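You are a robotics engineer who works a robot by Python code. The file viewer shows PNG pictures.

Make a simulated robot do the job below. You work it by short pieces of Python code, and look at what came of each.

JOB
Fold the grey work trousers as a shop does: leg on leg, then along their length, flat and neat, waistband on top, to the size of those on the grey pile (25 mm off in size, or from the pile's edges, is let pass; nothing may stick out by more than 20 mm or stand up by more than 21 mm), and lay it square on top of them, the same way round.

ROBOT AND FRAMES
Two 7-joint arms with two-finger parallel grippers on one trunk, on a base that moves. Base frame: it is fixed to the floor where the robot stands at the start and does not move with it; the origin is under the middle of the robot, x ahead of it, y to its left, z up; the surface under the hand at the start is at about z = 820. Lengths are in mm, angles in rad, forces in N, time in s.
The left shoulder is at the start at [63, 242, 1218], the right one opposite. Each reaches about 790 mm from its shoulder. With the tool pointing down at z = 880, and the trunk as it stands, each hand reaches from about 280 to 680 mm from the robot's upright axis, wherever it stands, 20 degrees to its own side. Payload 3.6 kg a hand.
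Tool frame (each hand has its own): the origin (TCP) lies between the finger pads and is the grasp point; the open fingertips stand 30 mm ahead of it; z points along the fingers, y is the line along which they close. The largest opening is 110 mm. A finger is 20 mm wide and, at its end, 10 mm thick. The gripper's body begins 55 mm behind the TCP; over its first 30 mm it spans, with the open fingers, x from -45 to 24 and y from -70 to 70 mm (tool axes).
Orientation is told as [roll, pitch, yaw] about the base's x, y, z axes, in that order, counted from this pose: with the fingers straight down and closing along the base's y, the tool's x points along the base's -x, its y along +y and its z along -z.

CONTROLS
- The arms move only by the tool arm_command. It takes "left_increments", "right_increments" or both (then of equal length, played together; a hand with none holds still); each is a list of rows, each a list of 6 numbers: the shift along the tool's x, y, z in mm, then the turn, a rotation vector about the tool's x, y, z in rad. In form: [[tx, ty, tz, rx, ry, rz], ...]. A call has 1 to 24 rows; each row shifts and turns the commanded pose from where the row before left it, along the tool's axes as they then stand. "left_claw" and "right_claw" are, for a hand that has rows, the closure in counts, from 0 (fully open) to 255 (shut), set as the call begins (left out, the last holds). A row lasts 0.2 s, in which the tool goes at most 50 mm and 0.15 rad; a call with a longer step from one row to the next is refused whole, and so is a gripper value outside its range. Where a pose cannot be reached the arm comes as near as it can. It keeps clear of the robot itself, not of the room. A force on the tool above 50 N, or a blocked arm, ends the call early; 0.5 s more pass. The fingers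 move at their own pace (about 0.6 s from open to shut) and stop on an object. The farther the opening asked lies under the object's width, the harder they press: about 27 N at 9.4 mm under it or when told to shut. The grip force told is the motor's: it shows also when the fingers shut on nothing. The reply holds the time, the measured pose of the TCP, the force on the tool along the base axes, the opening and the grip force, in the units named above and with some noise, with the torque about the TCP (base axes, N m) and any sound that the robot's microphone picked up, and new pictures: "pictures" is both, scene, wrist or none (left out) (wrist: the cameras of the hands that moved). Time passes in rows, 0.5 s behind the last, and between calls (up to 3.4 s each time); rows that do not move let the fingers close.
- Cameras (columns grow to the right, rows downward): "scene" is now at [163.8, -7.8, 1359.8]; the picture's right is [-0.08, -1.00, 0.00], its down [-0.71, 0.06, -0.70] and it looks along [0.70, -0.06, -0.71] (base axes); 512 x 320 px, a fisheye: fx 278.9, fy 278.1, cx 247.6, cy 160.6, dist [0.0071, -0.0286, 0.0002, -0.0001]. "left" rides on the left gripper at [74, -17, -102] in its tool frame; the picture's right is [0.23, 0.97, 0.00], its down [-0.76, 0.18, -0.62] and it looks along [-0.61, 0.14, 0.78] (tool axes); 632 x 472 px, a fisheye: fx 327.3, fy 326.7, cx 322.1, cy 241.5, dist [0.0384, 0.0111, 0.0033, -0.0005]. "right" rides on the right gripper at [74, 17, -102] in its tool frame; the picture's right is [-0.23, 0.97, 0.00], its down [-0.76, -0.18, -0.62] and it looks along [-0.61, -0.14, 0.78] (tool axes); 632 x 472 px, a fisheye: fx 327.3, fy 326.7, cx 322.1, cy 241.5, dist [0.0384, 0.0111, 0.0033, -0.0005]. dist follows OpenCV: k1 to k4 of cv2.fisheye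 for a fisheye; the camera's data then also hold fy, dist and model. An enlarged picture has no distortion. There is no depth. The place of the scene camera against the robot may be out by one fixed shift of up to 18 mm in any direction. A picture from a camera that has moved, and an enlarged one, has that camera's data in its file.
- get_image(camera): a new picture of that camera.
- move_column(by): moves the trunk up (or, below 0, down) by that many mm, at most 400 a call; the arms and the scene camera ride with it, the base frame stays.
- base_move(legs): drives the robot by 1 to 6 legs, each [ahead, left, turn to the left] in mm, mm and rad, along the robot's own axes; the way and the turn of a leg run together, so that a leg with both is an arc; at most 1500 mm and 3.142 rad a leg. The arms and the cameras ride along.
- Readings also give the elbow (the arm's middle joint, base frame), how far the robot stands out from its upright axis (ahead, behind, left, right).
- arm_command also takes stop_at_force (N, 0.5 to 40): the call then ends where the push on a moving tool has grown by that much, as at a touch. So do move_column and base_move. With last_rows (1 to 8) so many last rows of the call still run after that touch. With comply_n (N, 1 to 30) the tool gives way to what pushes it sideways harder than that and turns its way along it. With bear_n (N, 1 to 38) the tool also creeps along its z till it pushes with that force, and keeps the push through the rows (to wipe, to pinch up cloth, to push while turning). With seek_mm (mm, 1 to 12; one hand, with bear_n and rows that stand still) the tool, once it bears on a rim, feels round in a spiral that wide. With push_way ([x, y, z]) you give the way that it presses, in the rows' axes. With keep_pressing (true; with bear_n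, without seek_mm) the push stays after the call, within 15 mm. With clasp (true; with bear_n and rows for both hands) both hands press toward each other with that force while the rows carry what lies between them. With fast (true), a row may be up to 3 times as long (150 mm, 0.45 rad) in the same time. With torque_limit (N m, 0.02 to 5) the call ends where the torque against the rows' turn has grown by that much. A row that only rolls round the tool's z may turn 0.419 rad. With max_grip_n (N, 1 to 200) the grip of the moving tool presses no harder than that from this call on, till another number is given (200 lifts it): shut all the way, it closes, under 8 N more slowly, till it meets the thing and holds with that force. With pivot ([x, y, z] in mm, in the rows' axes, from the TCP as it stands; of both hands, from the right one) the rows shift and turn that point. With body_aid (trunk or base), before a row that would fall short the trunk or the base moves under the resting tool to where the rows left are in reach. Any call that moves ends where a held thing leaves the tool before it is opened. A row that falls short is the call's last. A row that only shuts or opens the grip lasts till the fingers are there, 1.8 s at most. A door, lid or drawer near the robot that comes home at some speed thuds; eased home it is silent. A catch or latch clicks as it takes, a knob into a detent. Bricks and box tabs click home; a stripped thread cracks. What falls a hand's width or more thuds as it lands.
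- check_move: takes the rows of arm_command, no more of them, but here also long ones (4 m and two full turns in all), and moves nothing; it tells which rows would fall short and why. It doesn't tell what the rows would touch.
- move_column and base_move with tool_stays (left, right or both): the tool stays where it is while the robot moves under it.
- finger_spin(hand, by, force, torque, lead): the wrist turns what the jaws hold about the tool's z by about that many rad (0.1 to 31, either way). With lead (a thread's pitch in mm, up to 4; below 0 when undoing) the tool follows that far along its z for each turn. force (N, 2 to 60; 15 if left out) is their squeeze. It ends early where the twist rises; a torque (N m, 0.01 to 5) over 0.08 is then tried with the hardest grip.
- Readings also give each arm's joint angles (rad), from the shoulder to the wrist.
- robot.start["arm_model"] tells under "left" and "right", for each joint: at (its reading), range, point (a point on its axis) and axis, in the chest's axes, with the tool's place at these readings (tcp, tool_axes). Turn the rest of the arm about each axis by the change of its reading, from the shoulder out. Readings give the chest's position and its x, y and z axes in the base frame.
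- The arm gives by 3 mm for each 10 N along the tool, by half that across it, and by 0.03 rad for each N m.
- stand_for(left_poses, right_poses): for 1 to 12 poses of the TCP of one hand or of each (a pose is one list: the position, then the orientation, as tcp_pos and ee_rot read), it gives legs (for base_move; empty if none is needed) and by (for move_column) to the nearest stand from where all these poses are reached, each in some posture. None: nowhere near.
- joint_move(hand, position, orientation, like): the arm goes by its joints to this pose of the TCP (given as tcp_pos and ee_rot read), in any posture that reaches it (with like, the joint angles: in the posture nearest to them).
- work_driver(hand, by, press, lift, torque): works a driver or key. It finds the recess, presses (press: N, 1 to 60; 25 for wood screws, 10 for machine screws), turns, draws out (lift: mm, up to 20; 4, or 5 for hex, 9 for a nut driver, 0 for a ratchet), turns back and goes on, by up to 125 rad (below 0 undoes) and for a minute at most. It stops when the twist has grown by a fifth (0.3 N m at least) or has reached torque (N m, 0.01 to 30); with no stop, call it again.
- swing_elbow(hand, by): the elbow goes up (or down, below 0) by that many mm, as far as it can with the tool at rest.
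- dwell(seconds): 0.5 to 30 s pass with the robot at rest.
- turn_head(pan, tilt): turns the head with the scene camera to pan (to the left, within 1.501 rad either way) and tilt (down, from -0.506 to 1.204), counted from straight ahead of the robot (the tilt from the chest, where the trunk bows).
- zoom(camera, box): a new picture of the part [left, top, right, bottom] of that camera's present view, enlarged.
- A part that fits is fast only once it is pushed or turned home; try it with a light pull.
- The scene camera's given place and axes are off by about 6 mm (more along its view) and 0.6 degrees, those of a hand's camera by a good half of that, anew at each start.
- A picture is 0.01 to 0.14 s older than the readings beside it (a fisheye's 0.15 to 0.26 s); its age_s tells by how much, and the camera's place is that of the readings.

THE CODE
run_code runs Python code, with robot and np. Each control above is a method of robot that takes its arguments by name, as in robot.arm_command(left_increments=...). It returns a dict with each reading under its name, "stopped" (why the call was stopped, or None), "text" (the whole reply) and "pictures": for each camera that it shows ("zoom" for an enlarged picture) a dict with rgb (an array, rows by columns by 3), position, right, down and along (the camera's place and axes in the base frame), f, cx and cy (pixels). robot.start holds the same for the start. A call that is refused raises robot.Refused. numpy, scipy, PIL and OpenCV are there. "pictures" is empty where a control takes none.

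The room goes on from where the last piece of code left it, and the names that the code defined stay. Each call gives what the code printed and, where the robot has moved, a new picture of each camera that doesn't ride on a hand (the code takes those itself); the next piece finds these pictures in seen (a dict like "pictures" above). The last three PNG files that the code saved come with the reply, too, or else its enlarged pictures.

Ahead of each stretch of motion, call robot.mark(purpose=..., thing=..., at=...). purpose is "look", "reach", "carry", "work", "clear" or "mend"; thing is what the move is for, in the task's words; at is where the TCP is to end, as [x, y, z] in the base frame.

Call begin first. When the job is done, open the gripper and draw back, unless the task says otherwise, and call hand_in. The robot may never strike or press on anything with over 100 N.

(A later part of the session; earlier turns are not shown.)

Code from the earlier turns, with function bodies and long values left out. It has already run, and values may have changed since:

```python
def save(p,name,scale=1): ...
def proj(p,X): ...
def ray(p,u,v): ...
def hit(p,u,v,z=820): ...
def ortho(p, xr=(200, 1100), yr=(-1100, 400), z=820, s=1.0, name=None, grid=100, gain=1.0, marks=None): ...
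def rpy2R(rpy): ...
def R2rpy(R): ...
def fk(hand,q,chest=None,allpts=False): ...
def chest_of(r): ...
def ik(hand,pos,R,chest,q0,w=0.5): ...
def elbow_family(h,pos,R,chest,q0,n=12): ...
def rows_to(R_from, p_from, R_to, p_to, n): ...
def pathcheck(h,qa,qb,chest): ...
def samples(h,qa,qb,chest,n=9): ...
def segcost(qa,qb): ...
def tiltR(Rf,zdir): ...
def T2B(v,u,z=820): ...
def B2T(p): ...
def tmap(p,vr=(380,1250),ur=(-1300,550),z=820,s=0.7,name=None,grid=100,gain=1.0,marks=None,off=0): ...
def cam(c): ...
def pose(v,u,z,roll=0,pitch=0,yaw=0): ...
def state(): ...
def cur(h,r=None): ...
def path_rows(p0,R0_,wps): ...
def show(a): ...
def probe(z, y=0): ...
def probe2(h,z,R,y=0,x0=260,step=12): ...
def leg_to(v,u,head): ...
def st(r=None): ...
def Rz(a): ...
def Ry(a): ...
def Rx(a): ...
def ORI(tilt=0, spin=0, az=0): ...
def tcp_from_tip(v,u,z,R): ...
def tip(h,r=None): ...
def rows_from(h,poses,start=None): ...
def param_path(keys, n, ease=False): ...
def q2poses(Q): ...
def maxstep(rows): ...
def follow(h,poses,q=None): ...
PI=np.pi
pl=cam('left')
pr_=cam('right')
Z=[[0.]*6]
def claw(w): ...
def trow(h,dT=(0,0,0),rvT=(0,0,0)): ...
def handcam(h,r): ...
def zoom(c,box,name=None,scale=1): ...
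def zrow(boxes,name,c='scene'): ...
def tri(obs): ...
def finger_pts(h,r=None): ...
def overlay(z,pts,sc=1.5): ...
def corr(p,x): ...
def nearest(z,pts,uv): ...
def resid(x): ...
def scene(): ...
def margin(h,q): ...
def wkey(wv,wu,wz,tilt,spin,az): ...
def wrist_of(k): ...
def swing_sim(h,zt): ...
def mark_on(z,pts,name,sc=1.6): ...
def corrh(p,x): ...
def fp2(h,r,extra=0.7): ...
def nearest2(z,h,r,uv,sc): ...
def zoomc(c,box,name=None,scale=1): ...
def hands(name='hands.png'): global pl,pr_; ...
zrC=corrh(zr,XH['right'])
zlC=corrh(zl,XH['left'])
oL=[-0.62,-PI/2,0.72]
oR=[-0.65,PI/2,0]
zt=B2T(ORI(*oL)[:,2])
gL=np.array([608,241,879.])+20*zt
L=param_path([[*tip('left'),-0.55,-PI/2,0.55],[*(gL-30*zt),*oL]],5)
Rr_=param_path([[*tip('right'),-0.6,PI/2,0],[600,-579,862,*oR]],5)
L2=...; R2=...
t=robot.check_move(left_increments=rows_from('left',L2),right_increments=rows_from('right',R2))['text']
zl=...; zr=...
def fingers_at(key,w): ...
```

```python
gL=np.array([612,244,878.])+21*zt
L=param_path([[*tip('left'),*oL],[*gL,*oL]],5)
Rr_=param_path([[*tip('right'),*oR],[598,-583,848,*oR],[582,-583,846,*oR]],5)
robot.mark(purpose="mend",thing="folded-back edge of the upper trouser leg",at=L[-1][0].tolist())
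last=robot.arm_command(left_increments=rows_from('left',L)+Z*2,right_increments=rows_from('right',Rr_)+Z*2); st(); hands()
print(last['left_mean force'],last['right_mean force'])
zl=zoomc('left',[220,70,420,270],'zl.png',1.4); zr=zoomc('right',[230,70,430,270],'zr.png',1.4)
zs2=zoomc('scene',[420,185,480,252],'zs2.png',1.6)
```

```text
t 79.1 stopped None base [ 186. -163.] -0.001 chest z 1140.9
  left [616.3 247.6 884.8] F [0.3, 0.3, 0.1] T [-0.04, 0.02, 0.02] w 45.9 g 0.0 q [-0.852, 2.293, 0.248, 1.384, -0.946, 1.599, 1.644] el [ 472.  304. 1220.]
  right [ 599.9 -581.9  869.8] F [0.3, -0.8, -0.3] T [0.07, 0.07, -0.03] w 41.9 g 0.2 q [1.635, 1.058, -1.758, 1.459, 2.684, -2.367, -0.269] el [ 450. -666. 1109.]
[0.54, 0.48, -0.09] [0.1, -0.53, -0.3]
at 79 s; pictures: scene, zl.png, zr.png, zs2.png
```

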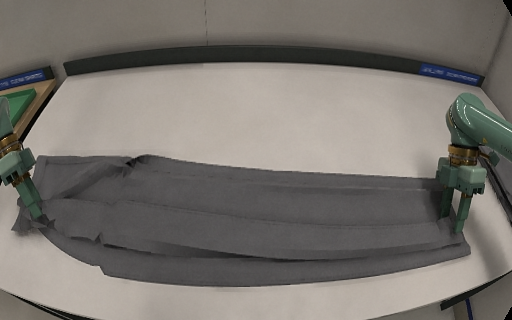

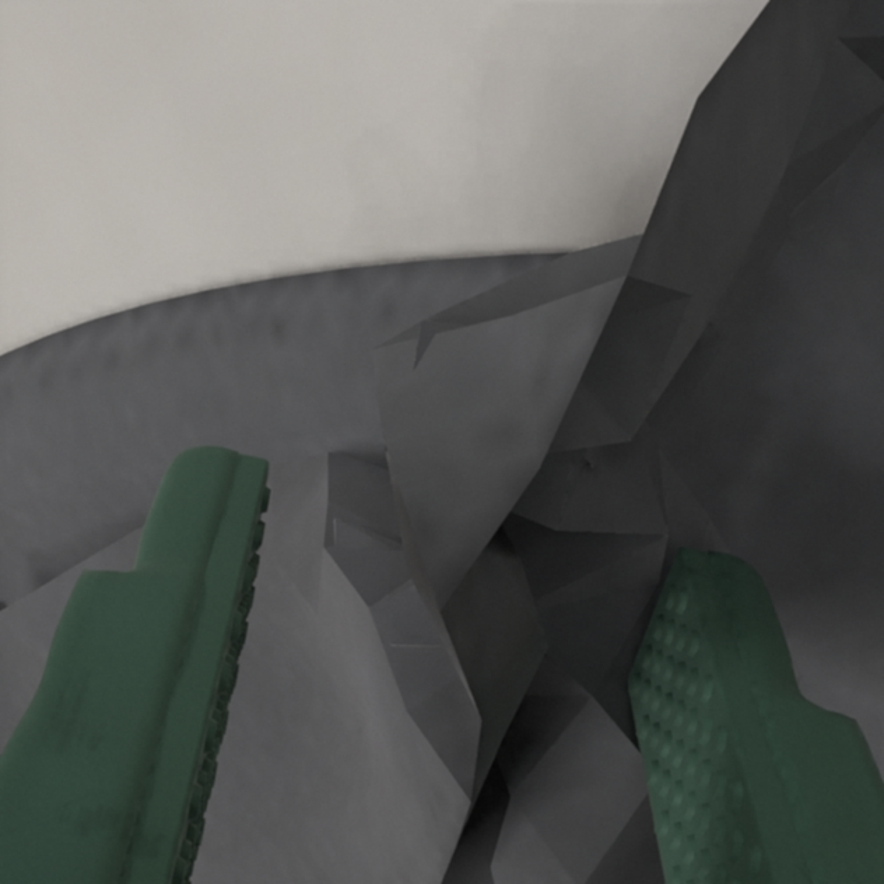

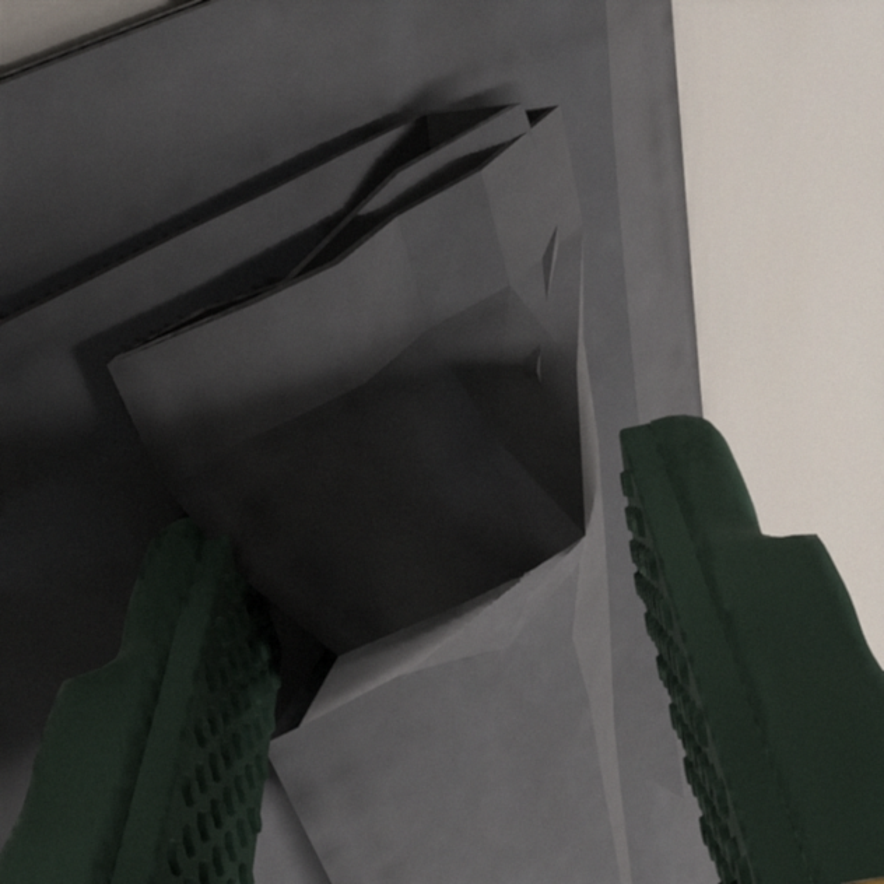

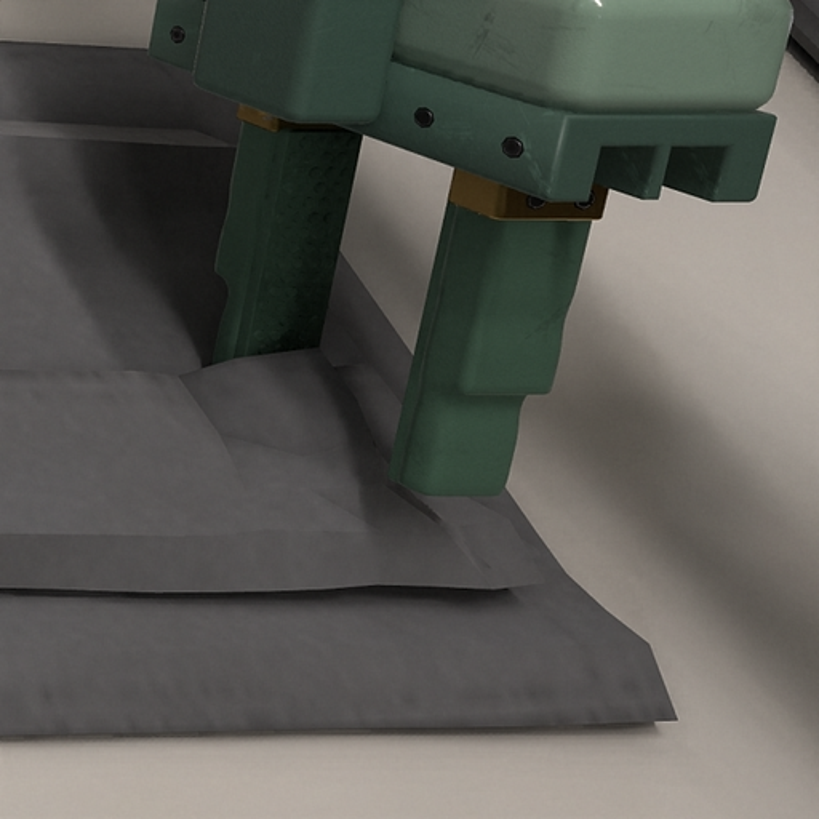

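```python
ylow=np.array([np.cos(0.65),0,-np.sin(0.65)])
robot.mark(purpose="mend",thing="folded-back edge of the upper trouser leg",at=cur('right')[0].tolist())
last=robot.arm_command(left_increments=[[0,0,2.,0,0,0]],right_increments=[trow('right',ylow*6+np.array([-3,0,-1]))]); print(last['right_force'])
last=robot.arm_command(left_increments=Z,right_increments=[trow('right',ylow*5)],left_claw=claw(26),right_claw=claw(26)); print(last['right_force'])
last=robot.arm_command(left_increments=Z*4,right_increments=Z*4,left_claw=255,right_claw=255); st(); hands()
zl=zoomc('left',[220,70,420,270],'zl.png',1.2); zr=zoomc('right',[230,70,430,270],'zr.png',1.2)
print(tip('left'),tip('right'))
```

```text
[-0.5, -0.5, 2.0]
[-0.2, -0.6, -0.2]
t 82.3 stopped None base [ 186. -163.] -0.001 chest z 1140.9
  left [615.2 246.6 883.3] F [0.3, 0.1, 0.2] T [-0.02, 0.0, -0.01] w 2.6 g 27.1 q [-0.848, 2.292, 0.246, 1.396, -0.946, 1.583, 1.656] el [ 472.  305. 1220.]
  right [ 605.9 -582.   862. ] F [0.0, -0.7, -0.5] T [0.06, 0.04, -0.04] w 2.6 g 27.2 q [1.613, 1.03, -1.751, 1.412, 2.67, -2.36, -0.293] el [ 457. -660. 1104.]
[602.14958741 235.07856882 858.84888195] [ 587.68902922 -581.92345022  838.13565357]
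at 82 s; pictures: scene, hands.png, zl.png, zr.png
```

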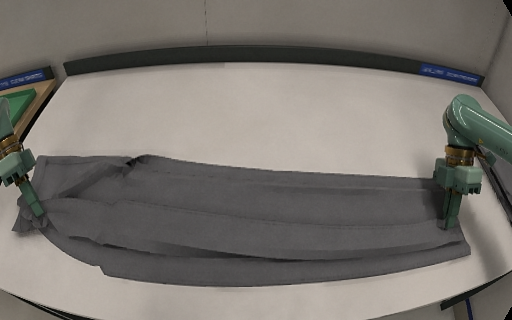

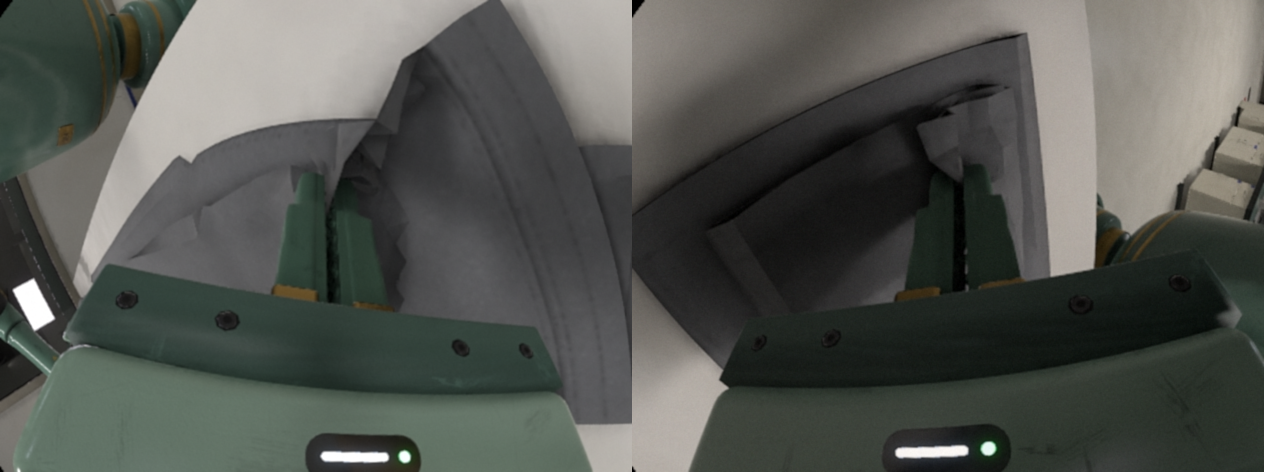

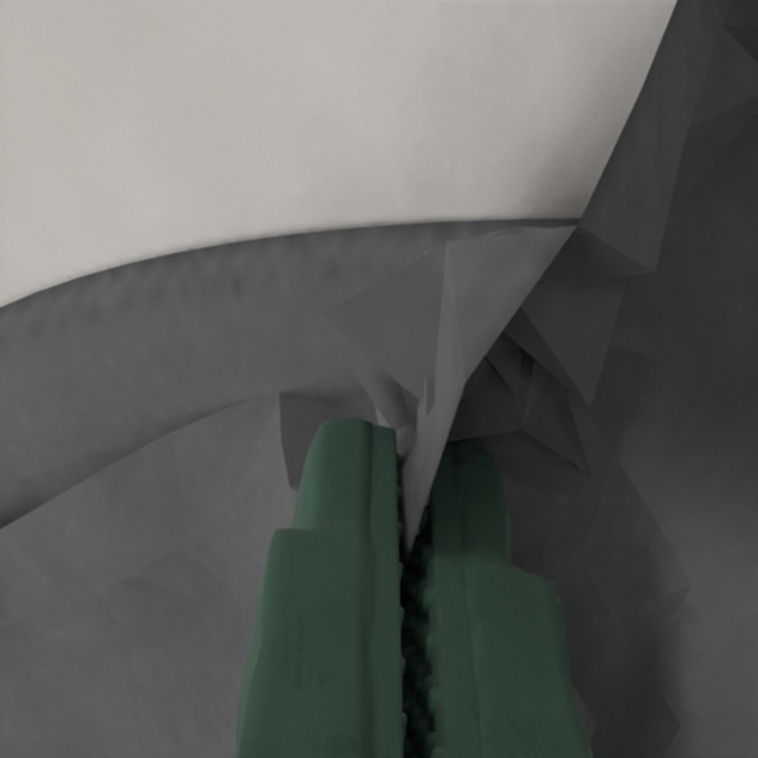

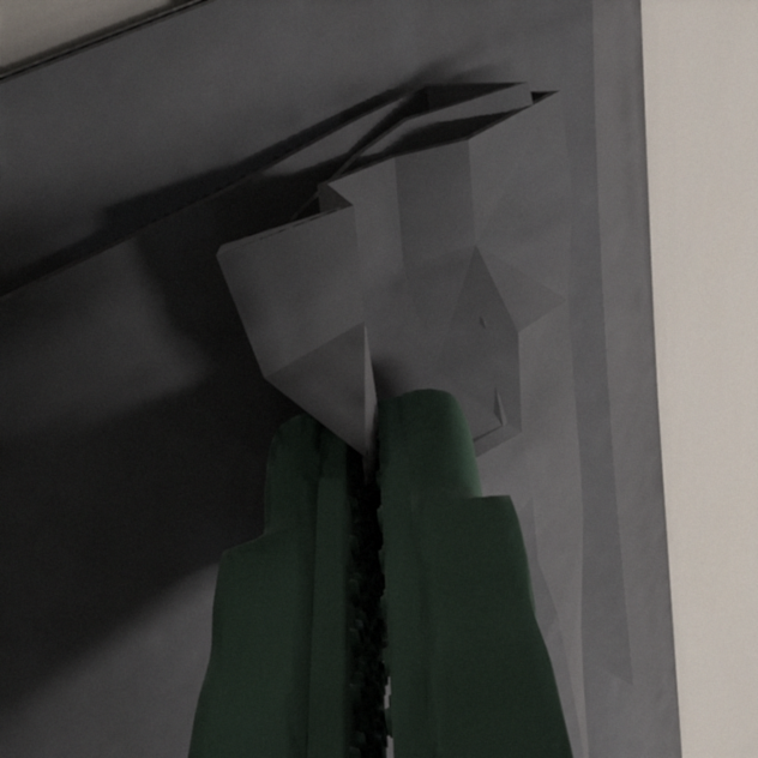

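```python
tl,tr=tip('left'),tip('right')
L=param_path([[*tl,*oL],[630,243,900,-0.45,-PI/2,0.55],[700,252,965,-0.2,-PI/2,0.25],[770,258,1010,0.05,-PI/2,0.05],[805,259,1018,0.15,-PI/2,0]],14)
Rr_=param_path([[*tr,*oR],[620,-586,890,-0.5,PI/2,0],[690,-595,975,-0.2,PI/2,0],[760,-601,1040,0.05,PI/2,0],[800,-602,1060,0.15,PI/2,0]],14)
rl,rr=rows_from('left',L),rows_from('right',Rr_)
t=robot.check_move(left_increments=rl,right_increments=rr)['text']; print(t,maxstep(rl),maxstep(rr))
if t.startswith('every'):
    robot.mark(purpose="mend",thing="folded-back edge of the upper trouser leg",at=L[-1][0].tolist())
    last=robot.arm_command(left_increments=rl+Z*2,right_increments=rr+Z*2); st(); hands()
    print(np.linalg.norm(tip('left')-tip('right')))
    ps=scene(); save(ps,'scene.png',2)
```

```text
every row is in reach (np.float64(22.4), np.float64(0.078)) (np.float64(22.5), np.float64(0.061))
t 86.0 stopped None base [ 186. -163.] -0.001 chest z 1140.9
  left [ 800.5  255.4 1049.2] F [-1.9, -8.3, -0.3] T [-0.31, 0.17, -0.04] w 2.6 g 26.9 q [-0.682, 2.459, 0.524, 1.133, -1.258, 1.429, 1.241] el [ 484.  260. 1279.]
  right [ 796.2 -598.2 1089.9] F [2.1, 8.4, -1.2] T [0.22, -0.06, 0.03] w 2.6 g 27.0 q [1.923, 0.857, -1.339, 1.063, 2.262, -2.234, -0.579] el [ 496. -626. 1180.]
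854.0971744814747
at 86 s; pictures: scene, hands.png, scene.png
```

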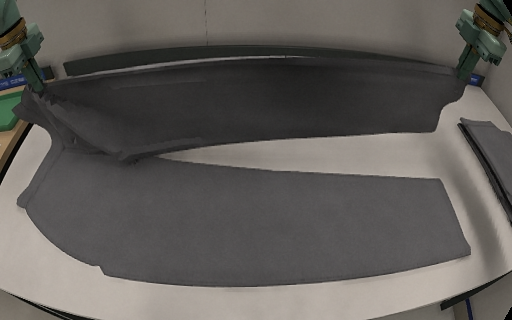

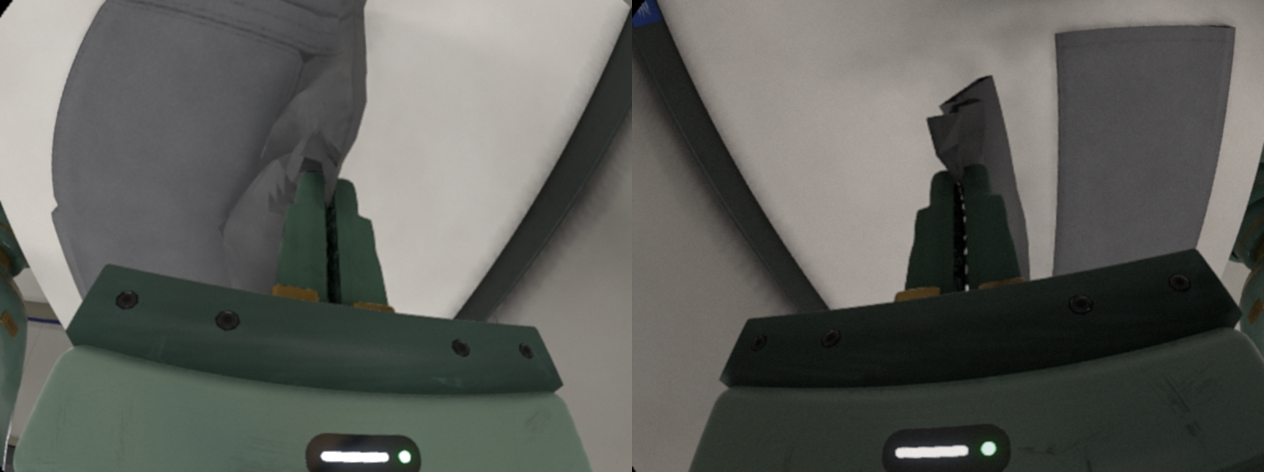

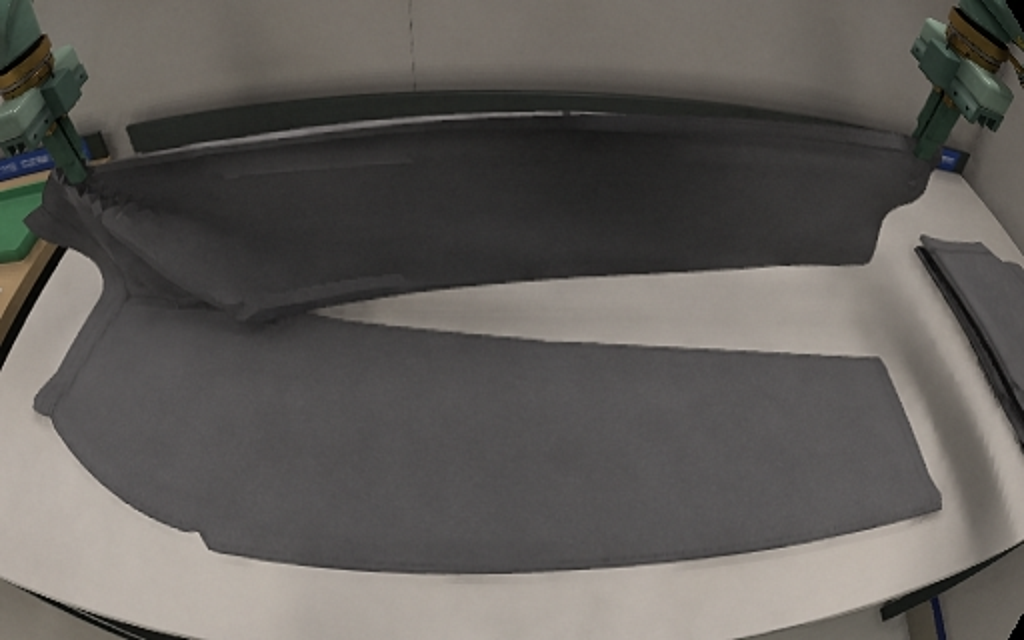

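```python
zrow([[0,50,170,220],[130,30,300,200],[340,30,510,200]],'zz.png')
tmap(ps,vr=(380,950),ur=(-850,550),z=825,s=1.0,name='m_scene.png')
tmap(pl,vr=(450,900),ur=(-50,450),z=825,s=1.6,grid=50,name='ml.png')
print([B2T(hit(pr_,*px,825)).round(1) for px in [(1056-632,33),(1234-632,27)]])
```

```text
[array([ 724. , -634.6,  825. ]), array([ 522.3, -636.6,  825. ])]
at 90 s; pictures: zz.png, m_scene.png, ml.png
```

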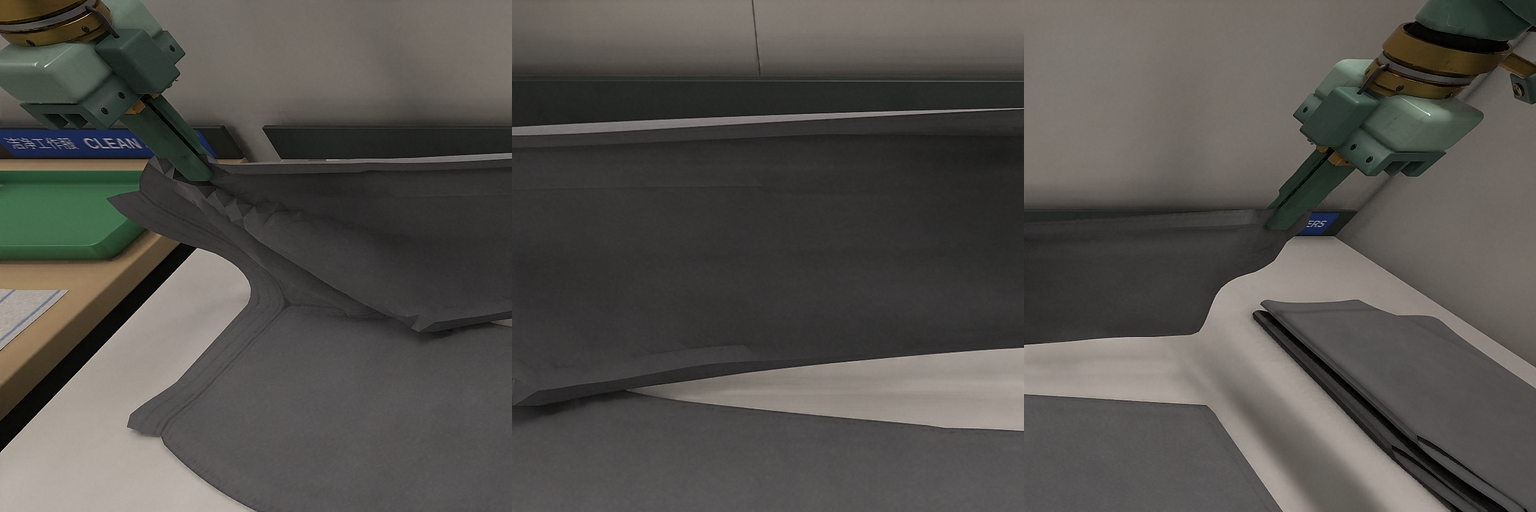

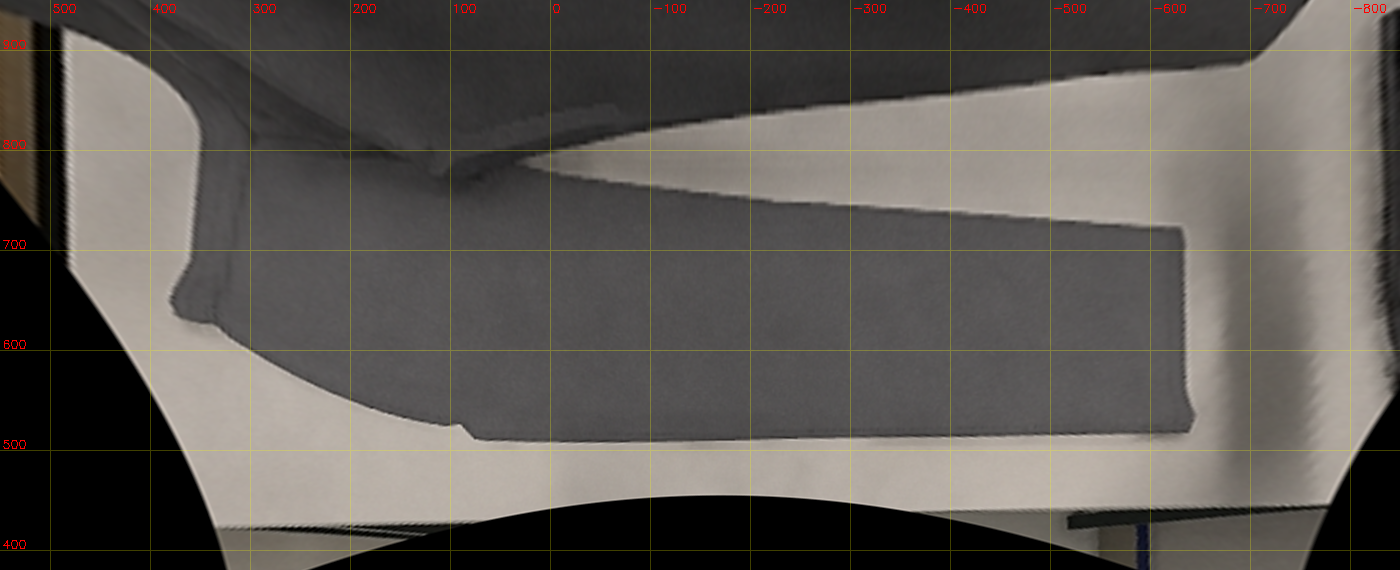

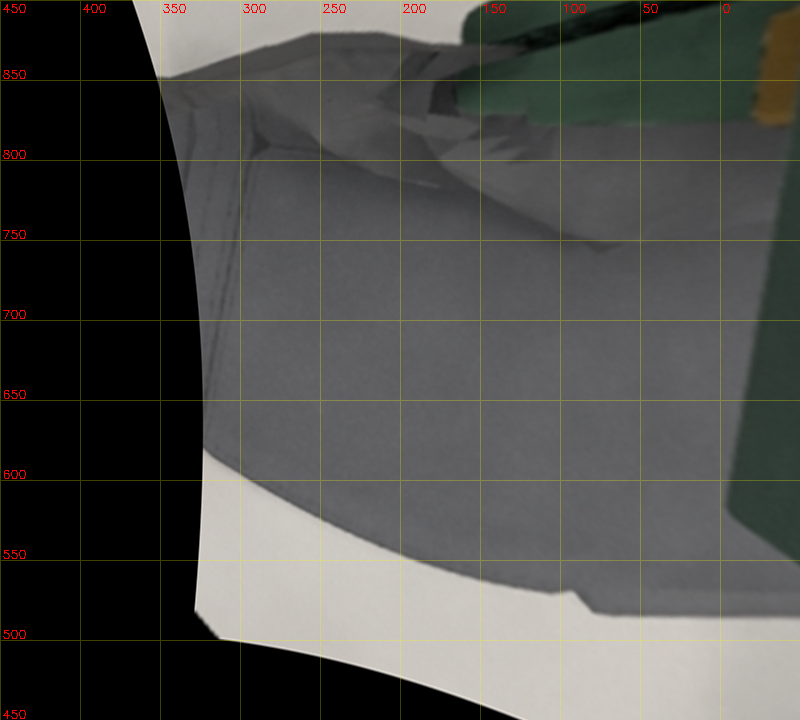

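```python
def hitv(p,u,v,vv):
    d=B2T(ray(p,u,v)); o=B2T(p['position']); return (o+d*(vv-o[0])/d[0]).round(0)
z1=zoomc('scene',[0,70,90,160],'z1.png',1.8)
z2=zoomc('scene',[60,30,200,170],'z2.png',1.8)
z3=zoomc('scene',[410,55,495,140],'z3.png',1.8)
```

```text
at 90 s; pictures: z1.png, z2.png, z3.png
```

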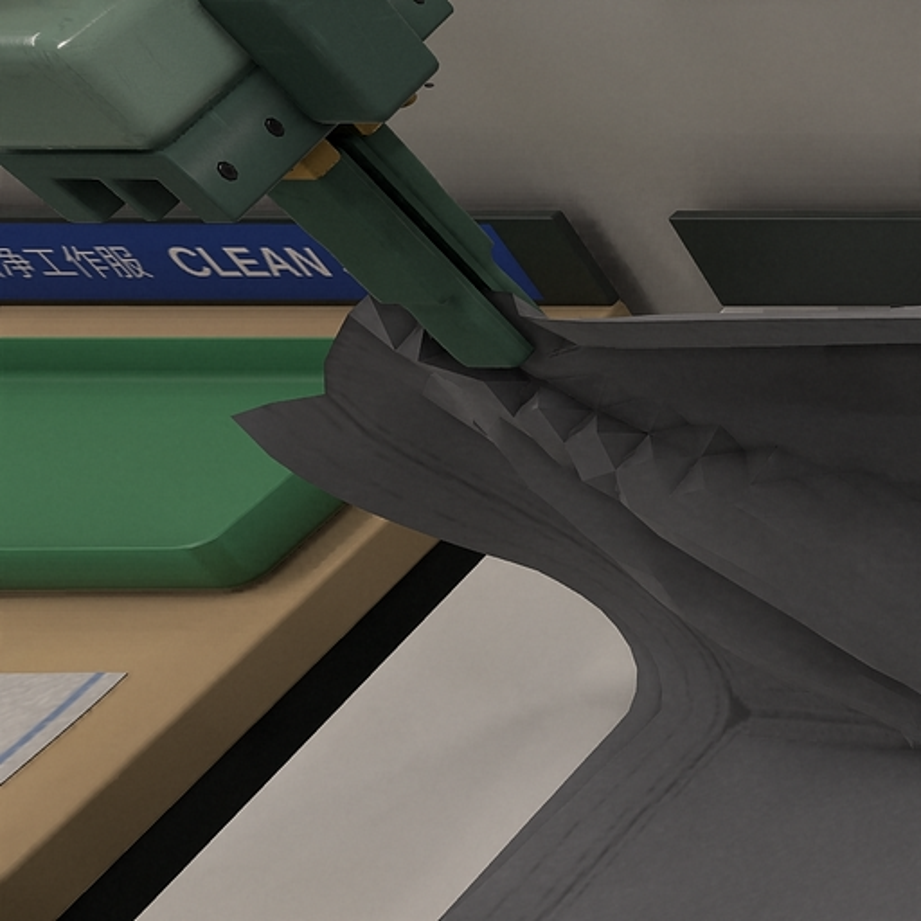

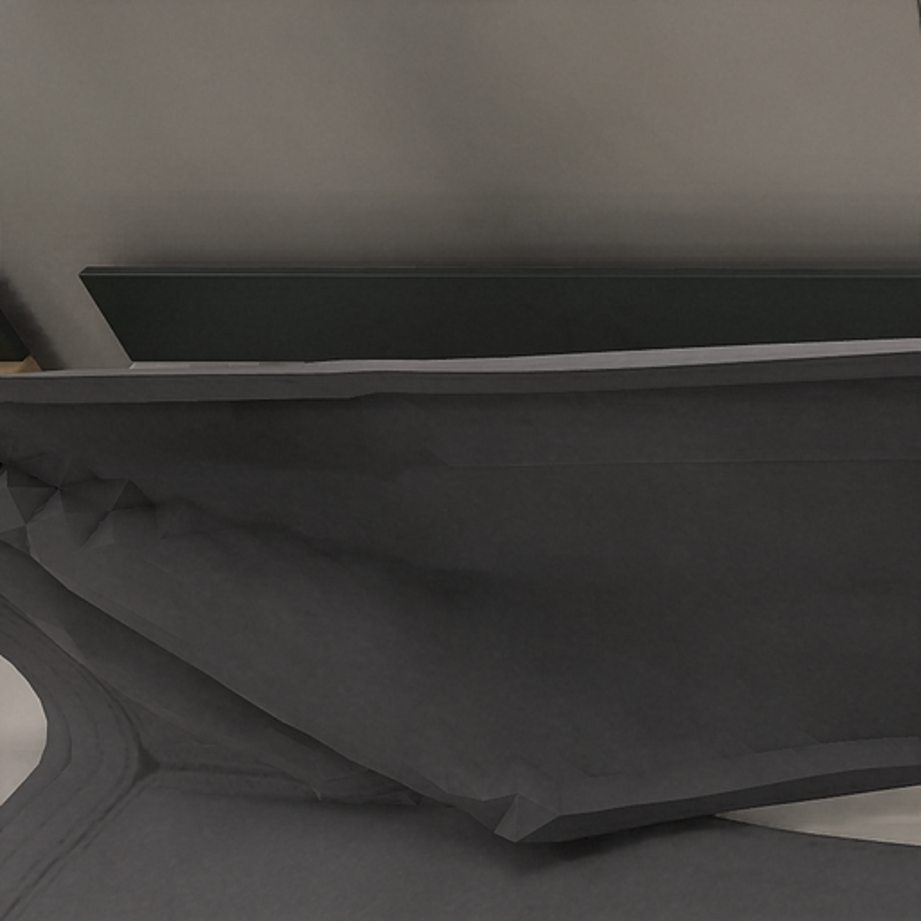

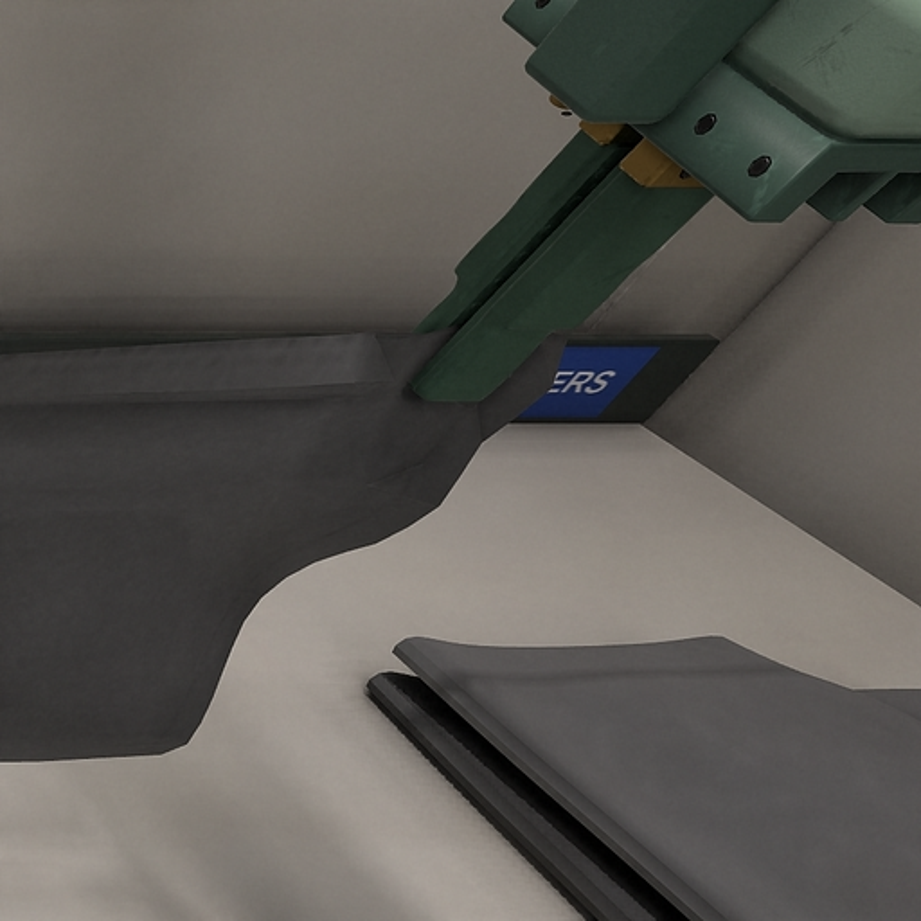

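```python
print(tip('left'),tip('right'))
for px in [(232,416),(325,393),(368,297),(497,366),(738,713)]: print(px,[hitv(z1,px[0]/1.8,px[1]/1.8,v) for v in (805,830)])
for px in [(568,333),(445,400),(483,441),(187,745)]: print(px,[hitv(z3,px[0]/1.8,px[1]/1.8,v) for v in (790,810)])
for px in [(520,842),(150,770)]: print(px,[hitv(z2,px[0]/1.8,px[1]/1.8,v) for v in (750,765,800)])
print(B2T(hit(pl,222,230,825)),[B2T(hit(pl,222,230,z)).round() for z in (840,855)],tri([(pl,222,230),(z2,520/1.8,842/1.8)]))
```

```text
[ 805.0420078   255.07022268 1019.54768733] [ 800.6113498  -598.04629727 1060.22392269]
(232, 416) [array([805., 384., 989.]), array([830., 417., 972.])]
(325, 393) [array([805., 342., 999.]), array([830., 373., 983.])]
(368, 297) [array([ 805.,  297., 1036.]), array([ 830.,  325., 1022.])]
(497, 366) [array([ 805.,  272., 1010.]), array([830., 298., 995.])]
(738, 713) [array([805., 288., 833.]), array([830., 315., 807.])]
(568, 333) [array([ 790., -620., 1082.]), array([ 810., -643., 1073.])]
(445, 400) [array([ 790., -598., 1059.]), array([ 810., -620., 1049.])]
(483, 441) [array([ 790., -623., 1045.]), array([ 810., -645., 1034.])]
(187, 745) [array([ 790., -608.,  905.]), array([ 810., -630.,  887.])]
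(520, 842) [array([750.,  94., 844.]), array([765., 105., 827.]), array([800., 131., 786.])]
(150, 770) [array([750., 228., 888.]), array([765., 244., 872.]), array([800., 282., 835.])]
[746.6977261   71.66551816 825.        ] [array([748.,  84., 840.]), array([749.,  96., 855.])] (array([747.5,  91.5, 848.5]), array([1., 1.]))
at 90 s; pictures: none, as the robot has not moved
```

```python
tl,tr=tip('left'),tip('right')
QL=np.array([[818,232,1036,0.1,-PI/2,0],[795,229,1040,0.2,-PI/2,-0.03],[770,228,1037,0.3,-PI/2,-0.08],[735,227,1025,0.45,-PI/2,-0.14],[675,227,990,0.7,-PI/2,-0.24],[625,226,940,0.85,-PI/2,-0.33],[595,225,885,0.88,-PI/2,-0.4],[586,225,855,0.85,-PI/2,-0.42],[584,225,842,0.83,-PI/2,-0.42]])
QR=np.array([[810,-609,1060,0.1,PI/2,0],[770,-609,1028,0.2,PI/2,0],[738,-608,1004,0.3,PI/2,0],[700,-608,995,0.45,PI/2,0],[640,-608,968,0.7,PI/2,0],[590,-608,925,0.85,PI/2,0],[555,-608,878,0.88,PI/2,0],[541,-608,852,0.85,PI/2,0],[537,-607,840,0.83,PI/2,0]])
print(np.linalg.norm(QL[:,:3]-QR[:,:3],axis=1).round())
def dens(Q,q0,k):
    Q=np.vstack([q0,Q]); t=np.arange(1,(len(Q)-1)*k+1)/k
    return np.stack([np.interp(t,np.arange(len(Q)),Q[:,i]) for i in range(Q.shape[1])],1)
L=q2poses(dens(QL,[*tl,0.15,-PI/2,0],2)); Rr_=q2poses(dens(QR,[*tr,0.15,PI/2,0],2))
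rl,rr=rows_from('left',L),rows_from('right',Rr_)
t=robot.check_move(left_increments=rl,right_increments=rr)['text']; print(t,maxstep(rl),maxstep(rr))
for h,pp in [('left',L),('right',Rr_)]:
    for q,e,el in follow(h,pp)[3::4]: print(h,q.round(2),round(e,1),el.round())
```

```text
[841. 838. 837. 836. 836. 835. 834. 834. 833.]
every row is in reach (np.float64(38.4), np.float64(0.135)) (np.float64(36.6), np.float64(0.125))
left [-0.61  2.4   0.61  1.29 -1.39  1.43  1.37] 0.0 [ 467.  273. 1287.]
left [-0.33  2.04  0.52  1.84 -1.69  1.17  1.65] 0.0 [ 374.  348. 1257.]
left [-0.47  1.    0.76  2.35 -2.24  1.21  1.26] 0.0 [ 199.  349. 1005.]
left [-0.6   0.81  0.66  2.29 -2.16  1.03  0.96] 0.0 [147. 314. 979.]
right [ 1.83  1.04 -1.31  1.35  2.18 -2.09 -0.57] 0.0 [ 456. -663. 1156.]
right [ 1.66  1.45 -1.28  1.93  1.9  -1.62 -0.6 ] 0.0 [ 341. -714. 1139.]
right [ 1.69  2.04 -1.81  2.45  0.98 -0.73 -0.61] 0.0 [ 159. -699. 1139.]
right [ 1.82  2.17 -2.23  2.43  0.59 -0.55 -0.62] 0.0 [ 119. -678. 1110.]
at 90 s; pictures: scene
```

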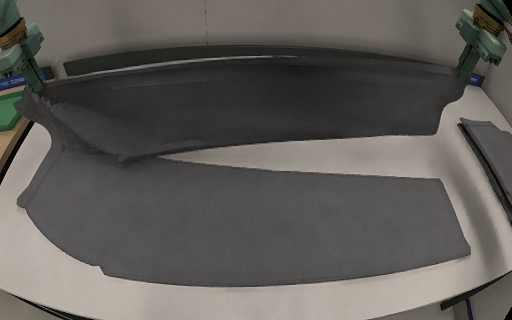

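```python
robot.mark(purpose="work",thing="lay the upper trouser leg on the lower one",at=L[7][0].tolist())
last=robot.arm_command(left_increments=rows_from('left',L[:8])+Z*2,right_increments=rows_from('right',Rr_[:8])+Z*2); st(); hands()
zrow([[0,60,170,230],[130,60,300,230],[340,60,510,230]],'zz.png')
```

```text
t 92.1 stopped None base [ 186. -163.] -0.001 chest z 1141.9
  left [ 722.1  231.3 1051. ] F [-0.3, -2.1, -1.0] T [-0.03, 0.11, -0.02] w 2.6 g 27.0 q [-0.356, 2.019, 0.55, 1.843, -1.726, 1.196, 1.653] el [ 373.  350. 1253.]
  right [ 686.3 -610.7 1021.8] F [0.4, 2.8, -0.9] T [-0.07, -0.03, -0.03] w 2.6 g 27.0 q [1.618, 1.452, -1.236, 1.934, 1.894, -1.625, -0.6] el [ 339. -714. 1139.]
at 93 s; pictures: scene, hands.png, zz.png
```

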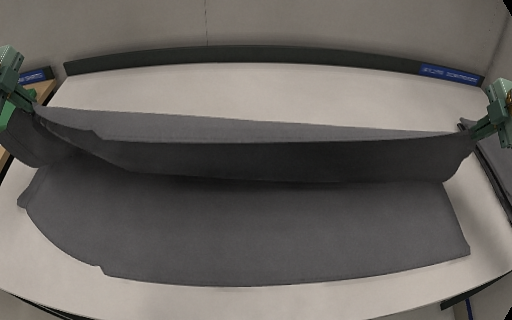

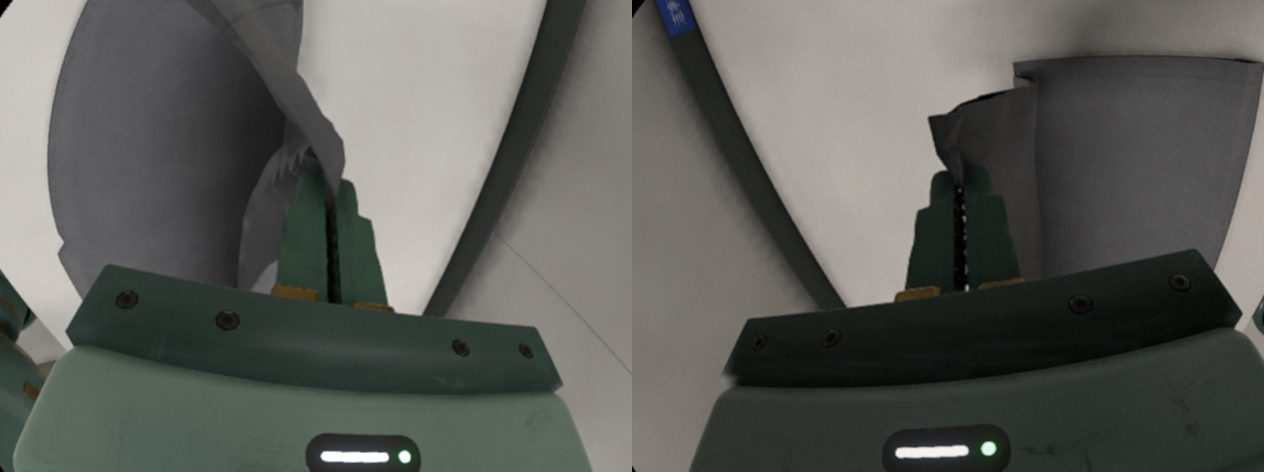

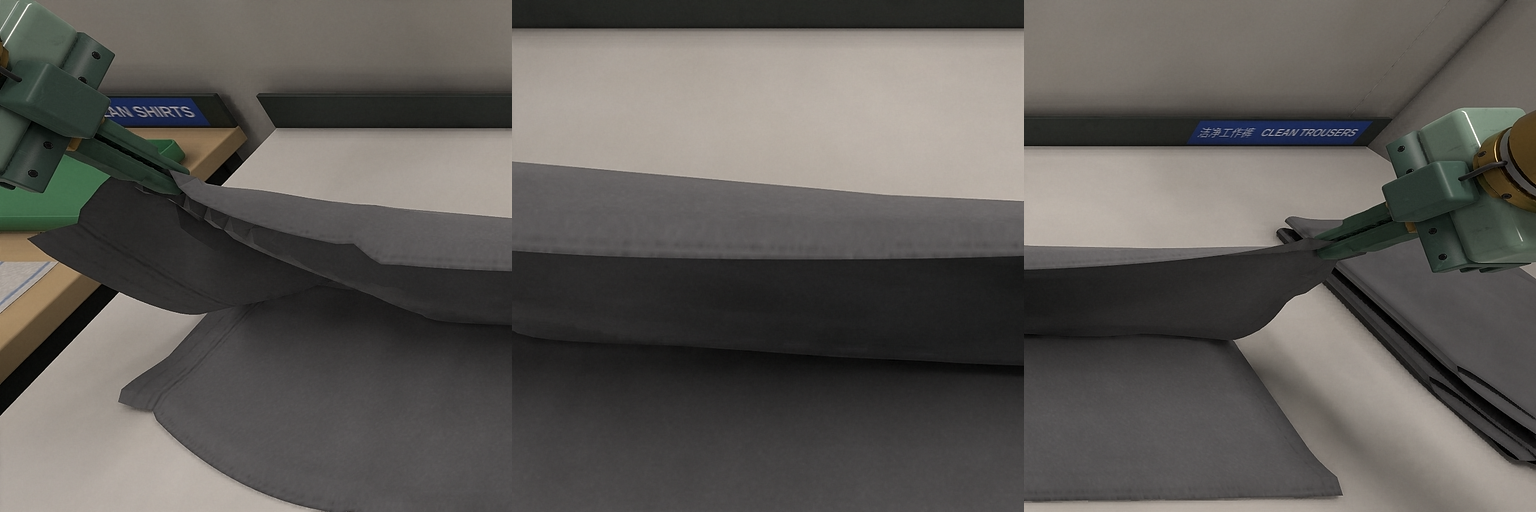

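```python
robot.mark(purpose="work",thing="lay the upper trouser leg on the lower one",at=L[13][0].tolist())
last=robot.arm_command(left_increments=rows_from('left',L[8:14])+Z*2,right_increments=rows_from('right',Rr_[8:14])+Z*2); st(); hands()
zrow([[0,120,170,290],[130,130,300,300],[340,130,510,300]],'zz.png')
ps=scene(); tmap(ps,vr=(380,950),ur=(-850,550),z=828,s=1.0,name='m_scene.png')
```

```text
t 94.3 stopped None base [ 186. -163.] -0.001 chest z 1140.9
  left [573.6 234.3 903.6] F [-0.2, -0.7, -0.4] T [-0.03, 0.04, -0.01] w 2.6 g 27.1 q [-0.489, 0.756, 0.705, 2.323, -2.211, 1.194, 0.941] el [157. 303. 957.]
  right [ 532.  -608.8  895.8] F [-0.1, 2.2, -0.9] T [-0.12, -0.09, -0.12] w 2.6 g 27.2 q [1.7, 2.128, -2.077, 2.452, 0.538, -0.538, -0.489] el [ 131. -686. 1132.]
at 95 s; pictures: scene, hands.png, zz.png, m_scene.png
```

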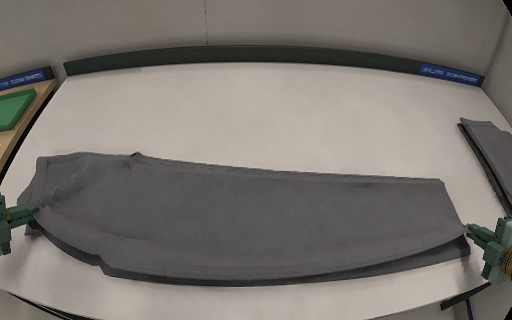

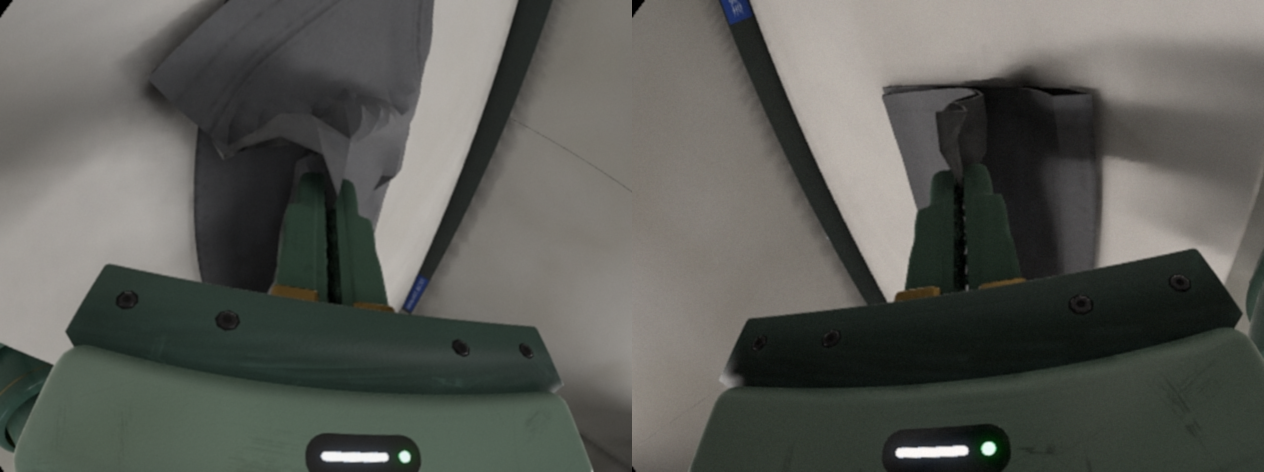

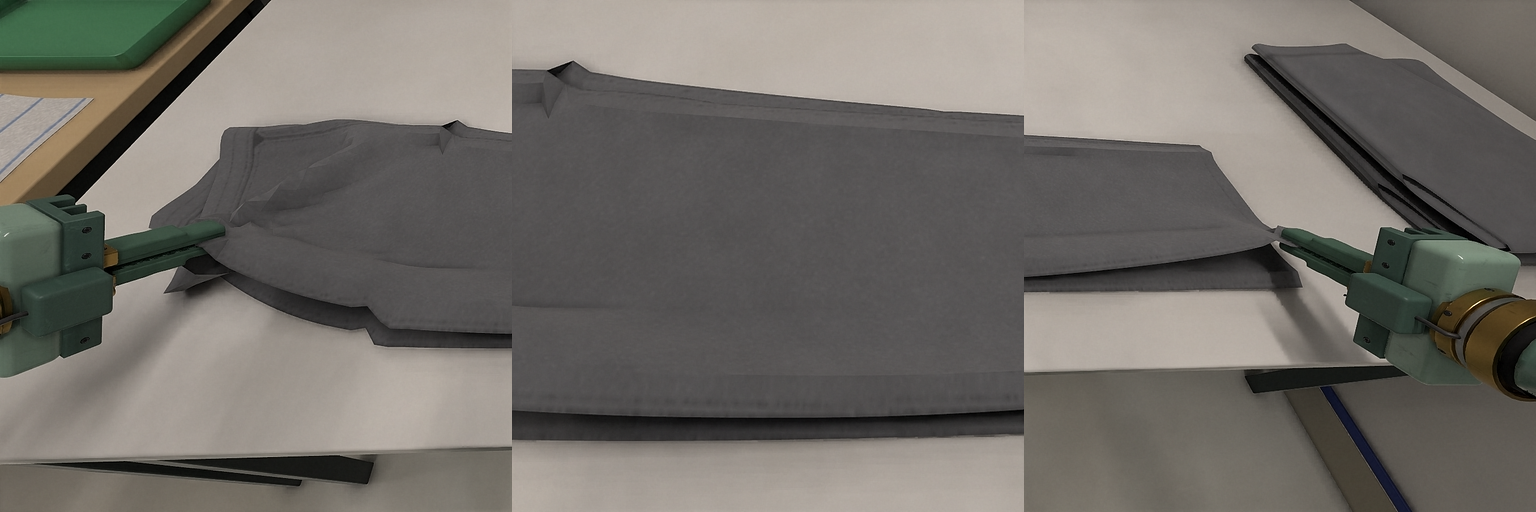

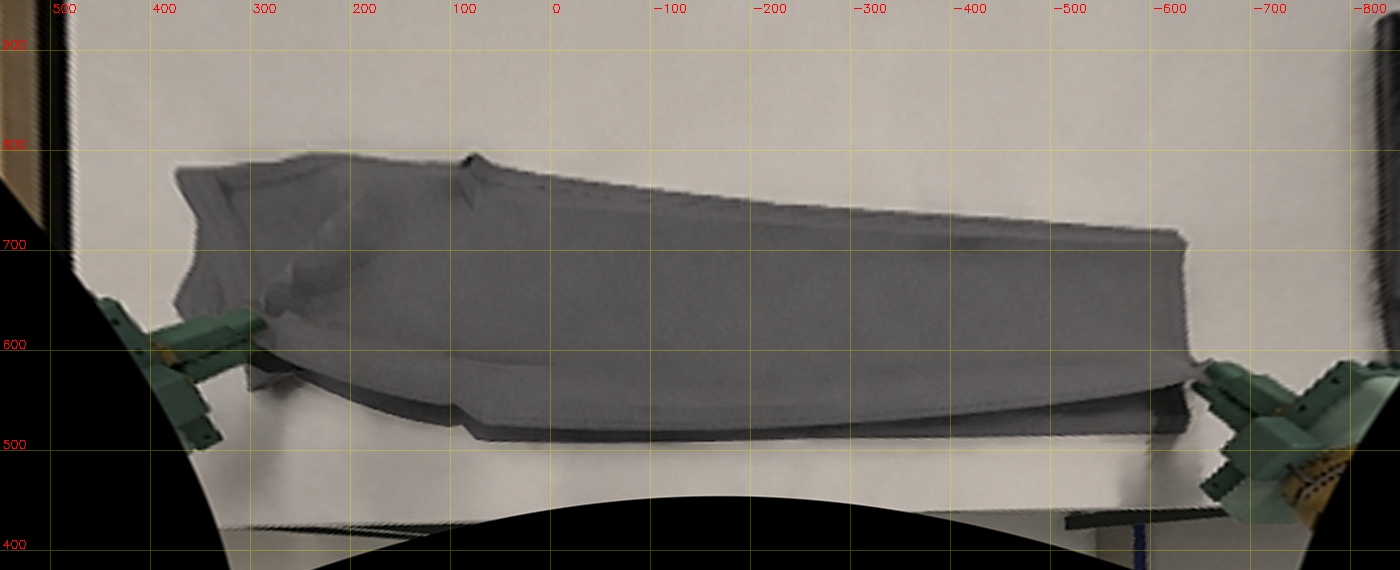

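```python
tl,tr=tip('left'),tip('right')
L=param_path([[*tl,0.88,-PI/2,-0.4],[592,227,860,0.87,-PI/2,-0.42],[590,227,845,0.85,-PI/2,-0.42]],4)
Rr_=param_path([[*tr,0.88,PI/2,0],[543,-608,856,0.86,PI/2,0],[539,-608,843,0.85,PI/2,0]],4)
rl,rr=rows_from('left',L),rows_from('right',Rr_)
t=robot.check_move(left_increments=rl,right_increments=rr)['text']; print(t)
robot.mark(purpose="work",thing="lay the upper trouser leg on the lower one",at=L[-1][0].tolist())
last=robot.arm_command(left_increments=rl,right_increments=rr); st()
robot.mark(purpose="clear",thing="outer edge of the upper trouser leg",at=T2B(500,236,865).tolist())
last=robot.arm_command(left_increments=Z*2,right_increments=Z*2,left_claw=claw(16),right_claw=claw(16)); st()
last=robot.base_move(legs=[leg_to(110,-163,0.0)]); st(); hands()
zrow([[0,120,170,290],[130,110,300,280],[320,110,490,280]],'zz.png')
ps=scene(); tmap(ps,vr=(380,950),ur=(-850,550),z=828,s=1.0,name='m_scene.png')
```

```text
every row is in reach
t 96.5 stopped None base [ 186. -163.] -0.001 chest z 1140.9
  left [570.6 236.4 864.4] F [-0.3, -0.2, 0.4] T [0.0, 0.07, 0.01] w 2.6 g 27.4 q [-0.494, 0.723, 0.618, 2.257, -2.22, 1.127, 0.864] el [152. 294. 950.]
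  right [ 516.3 -608.1  863.3] F [-0.1, 1.2, -0.2] T [-0.11, -0.03, -0.12] w 2.6 g 27.4 q [1.74, 2.128, -2.215, 2.419, 0.433, -0.518, -0.466] el [ 129. -685. 1123.]
t 97.3 stopped None base [ 186. -163.] -0.001 chest z 1140.9
  left [570.5 236.5 864.5] F [0.1, -0.1, 0.4] T [0.01, 0.05, -0.01] w 15.5 g 0.0 q [-0.494, 0.723, 0.618, 2.257, -2.22, 1.127, 0.864] el [152. 294. 950.]
  right [ 516.4 -608.   863.8] F [-0.4, 1.2, -0.1] T [-0.13, -0.05, -0.15] w 15.5 g 0.0 q [1.749, 2.133, -2.224, 2.419, 0.421, -0.511, -0.466] el [ 127. -685. 1122.]
t 100.5 stopped None base [ 111. -163.] 0.003 chest z 1140.8
  left [494.7 235.8 865. ] F [0.1, -0.2, 0.1] T [0.0, 0.03, -0.01] w 15.5 g 0.1 q [-0.494, 0.723, 0.618, 2.257, -2.22, 1.127, 0.864] el [ 77. 294. 950.]
  right [ 439.1 -608.5  863.4] F [-0.5, 1.2, -0.2] T [-0.14, -0.08, -0.14] w 15.5 g 0.1 q [1.749, 2.135, -2.227, 2.419, 0.417, -0.51, -0.466] el [  51. -684. 1122.]
at 101 s; pictures: scene, hands.png, zz.png, m_scene.png
```

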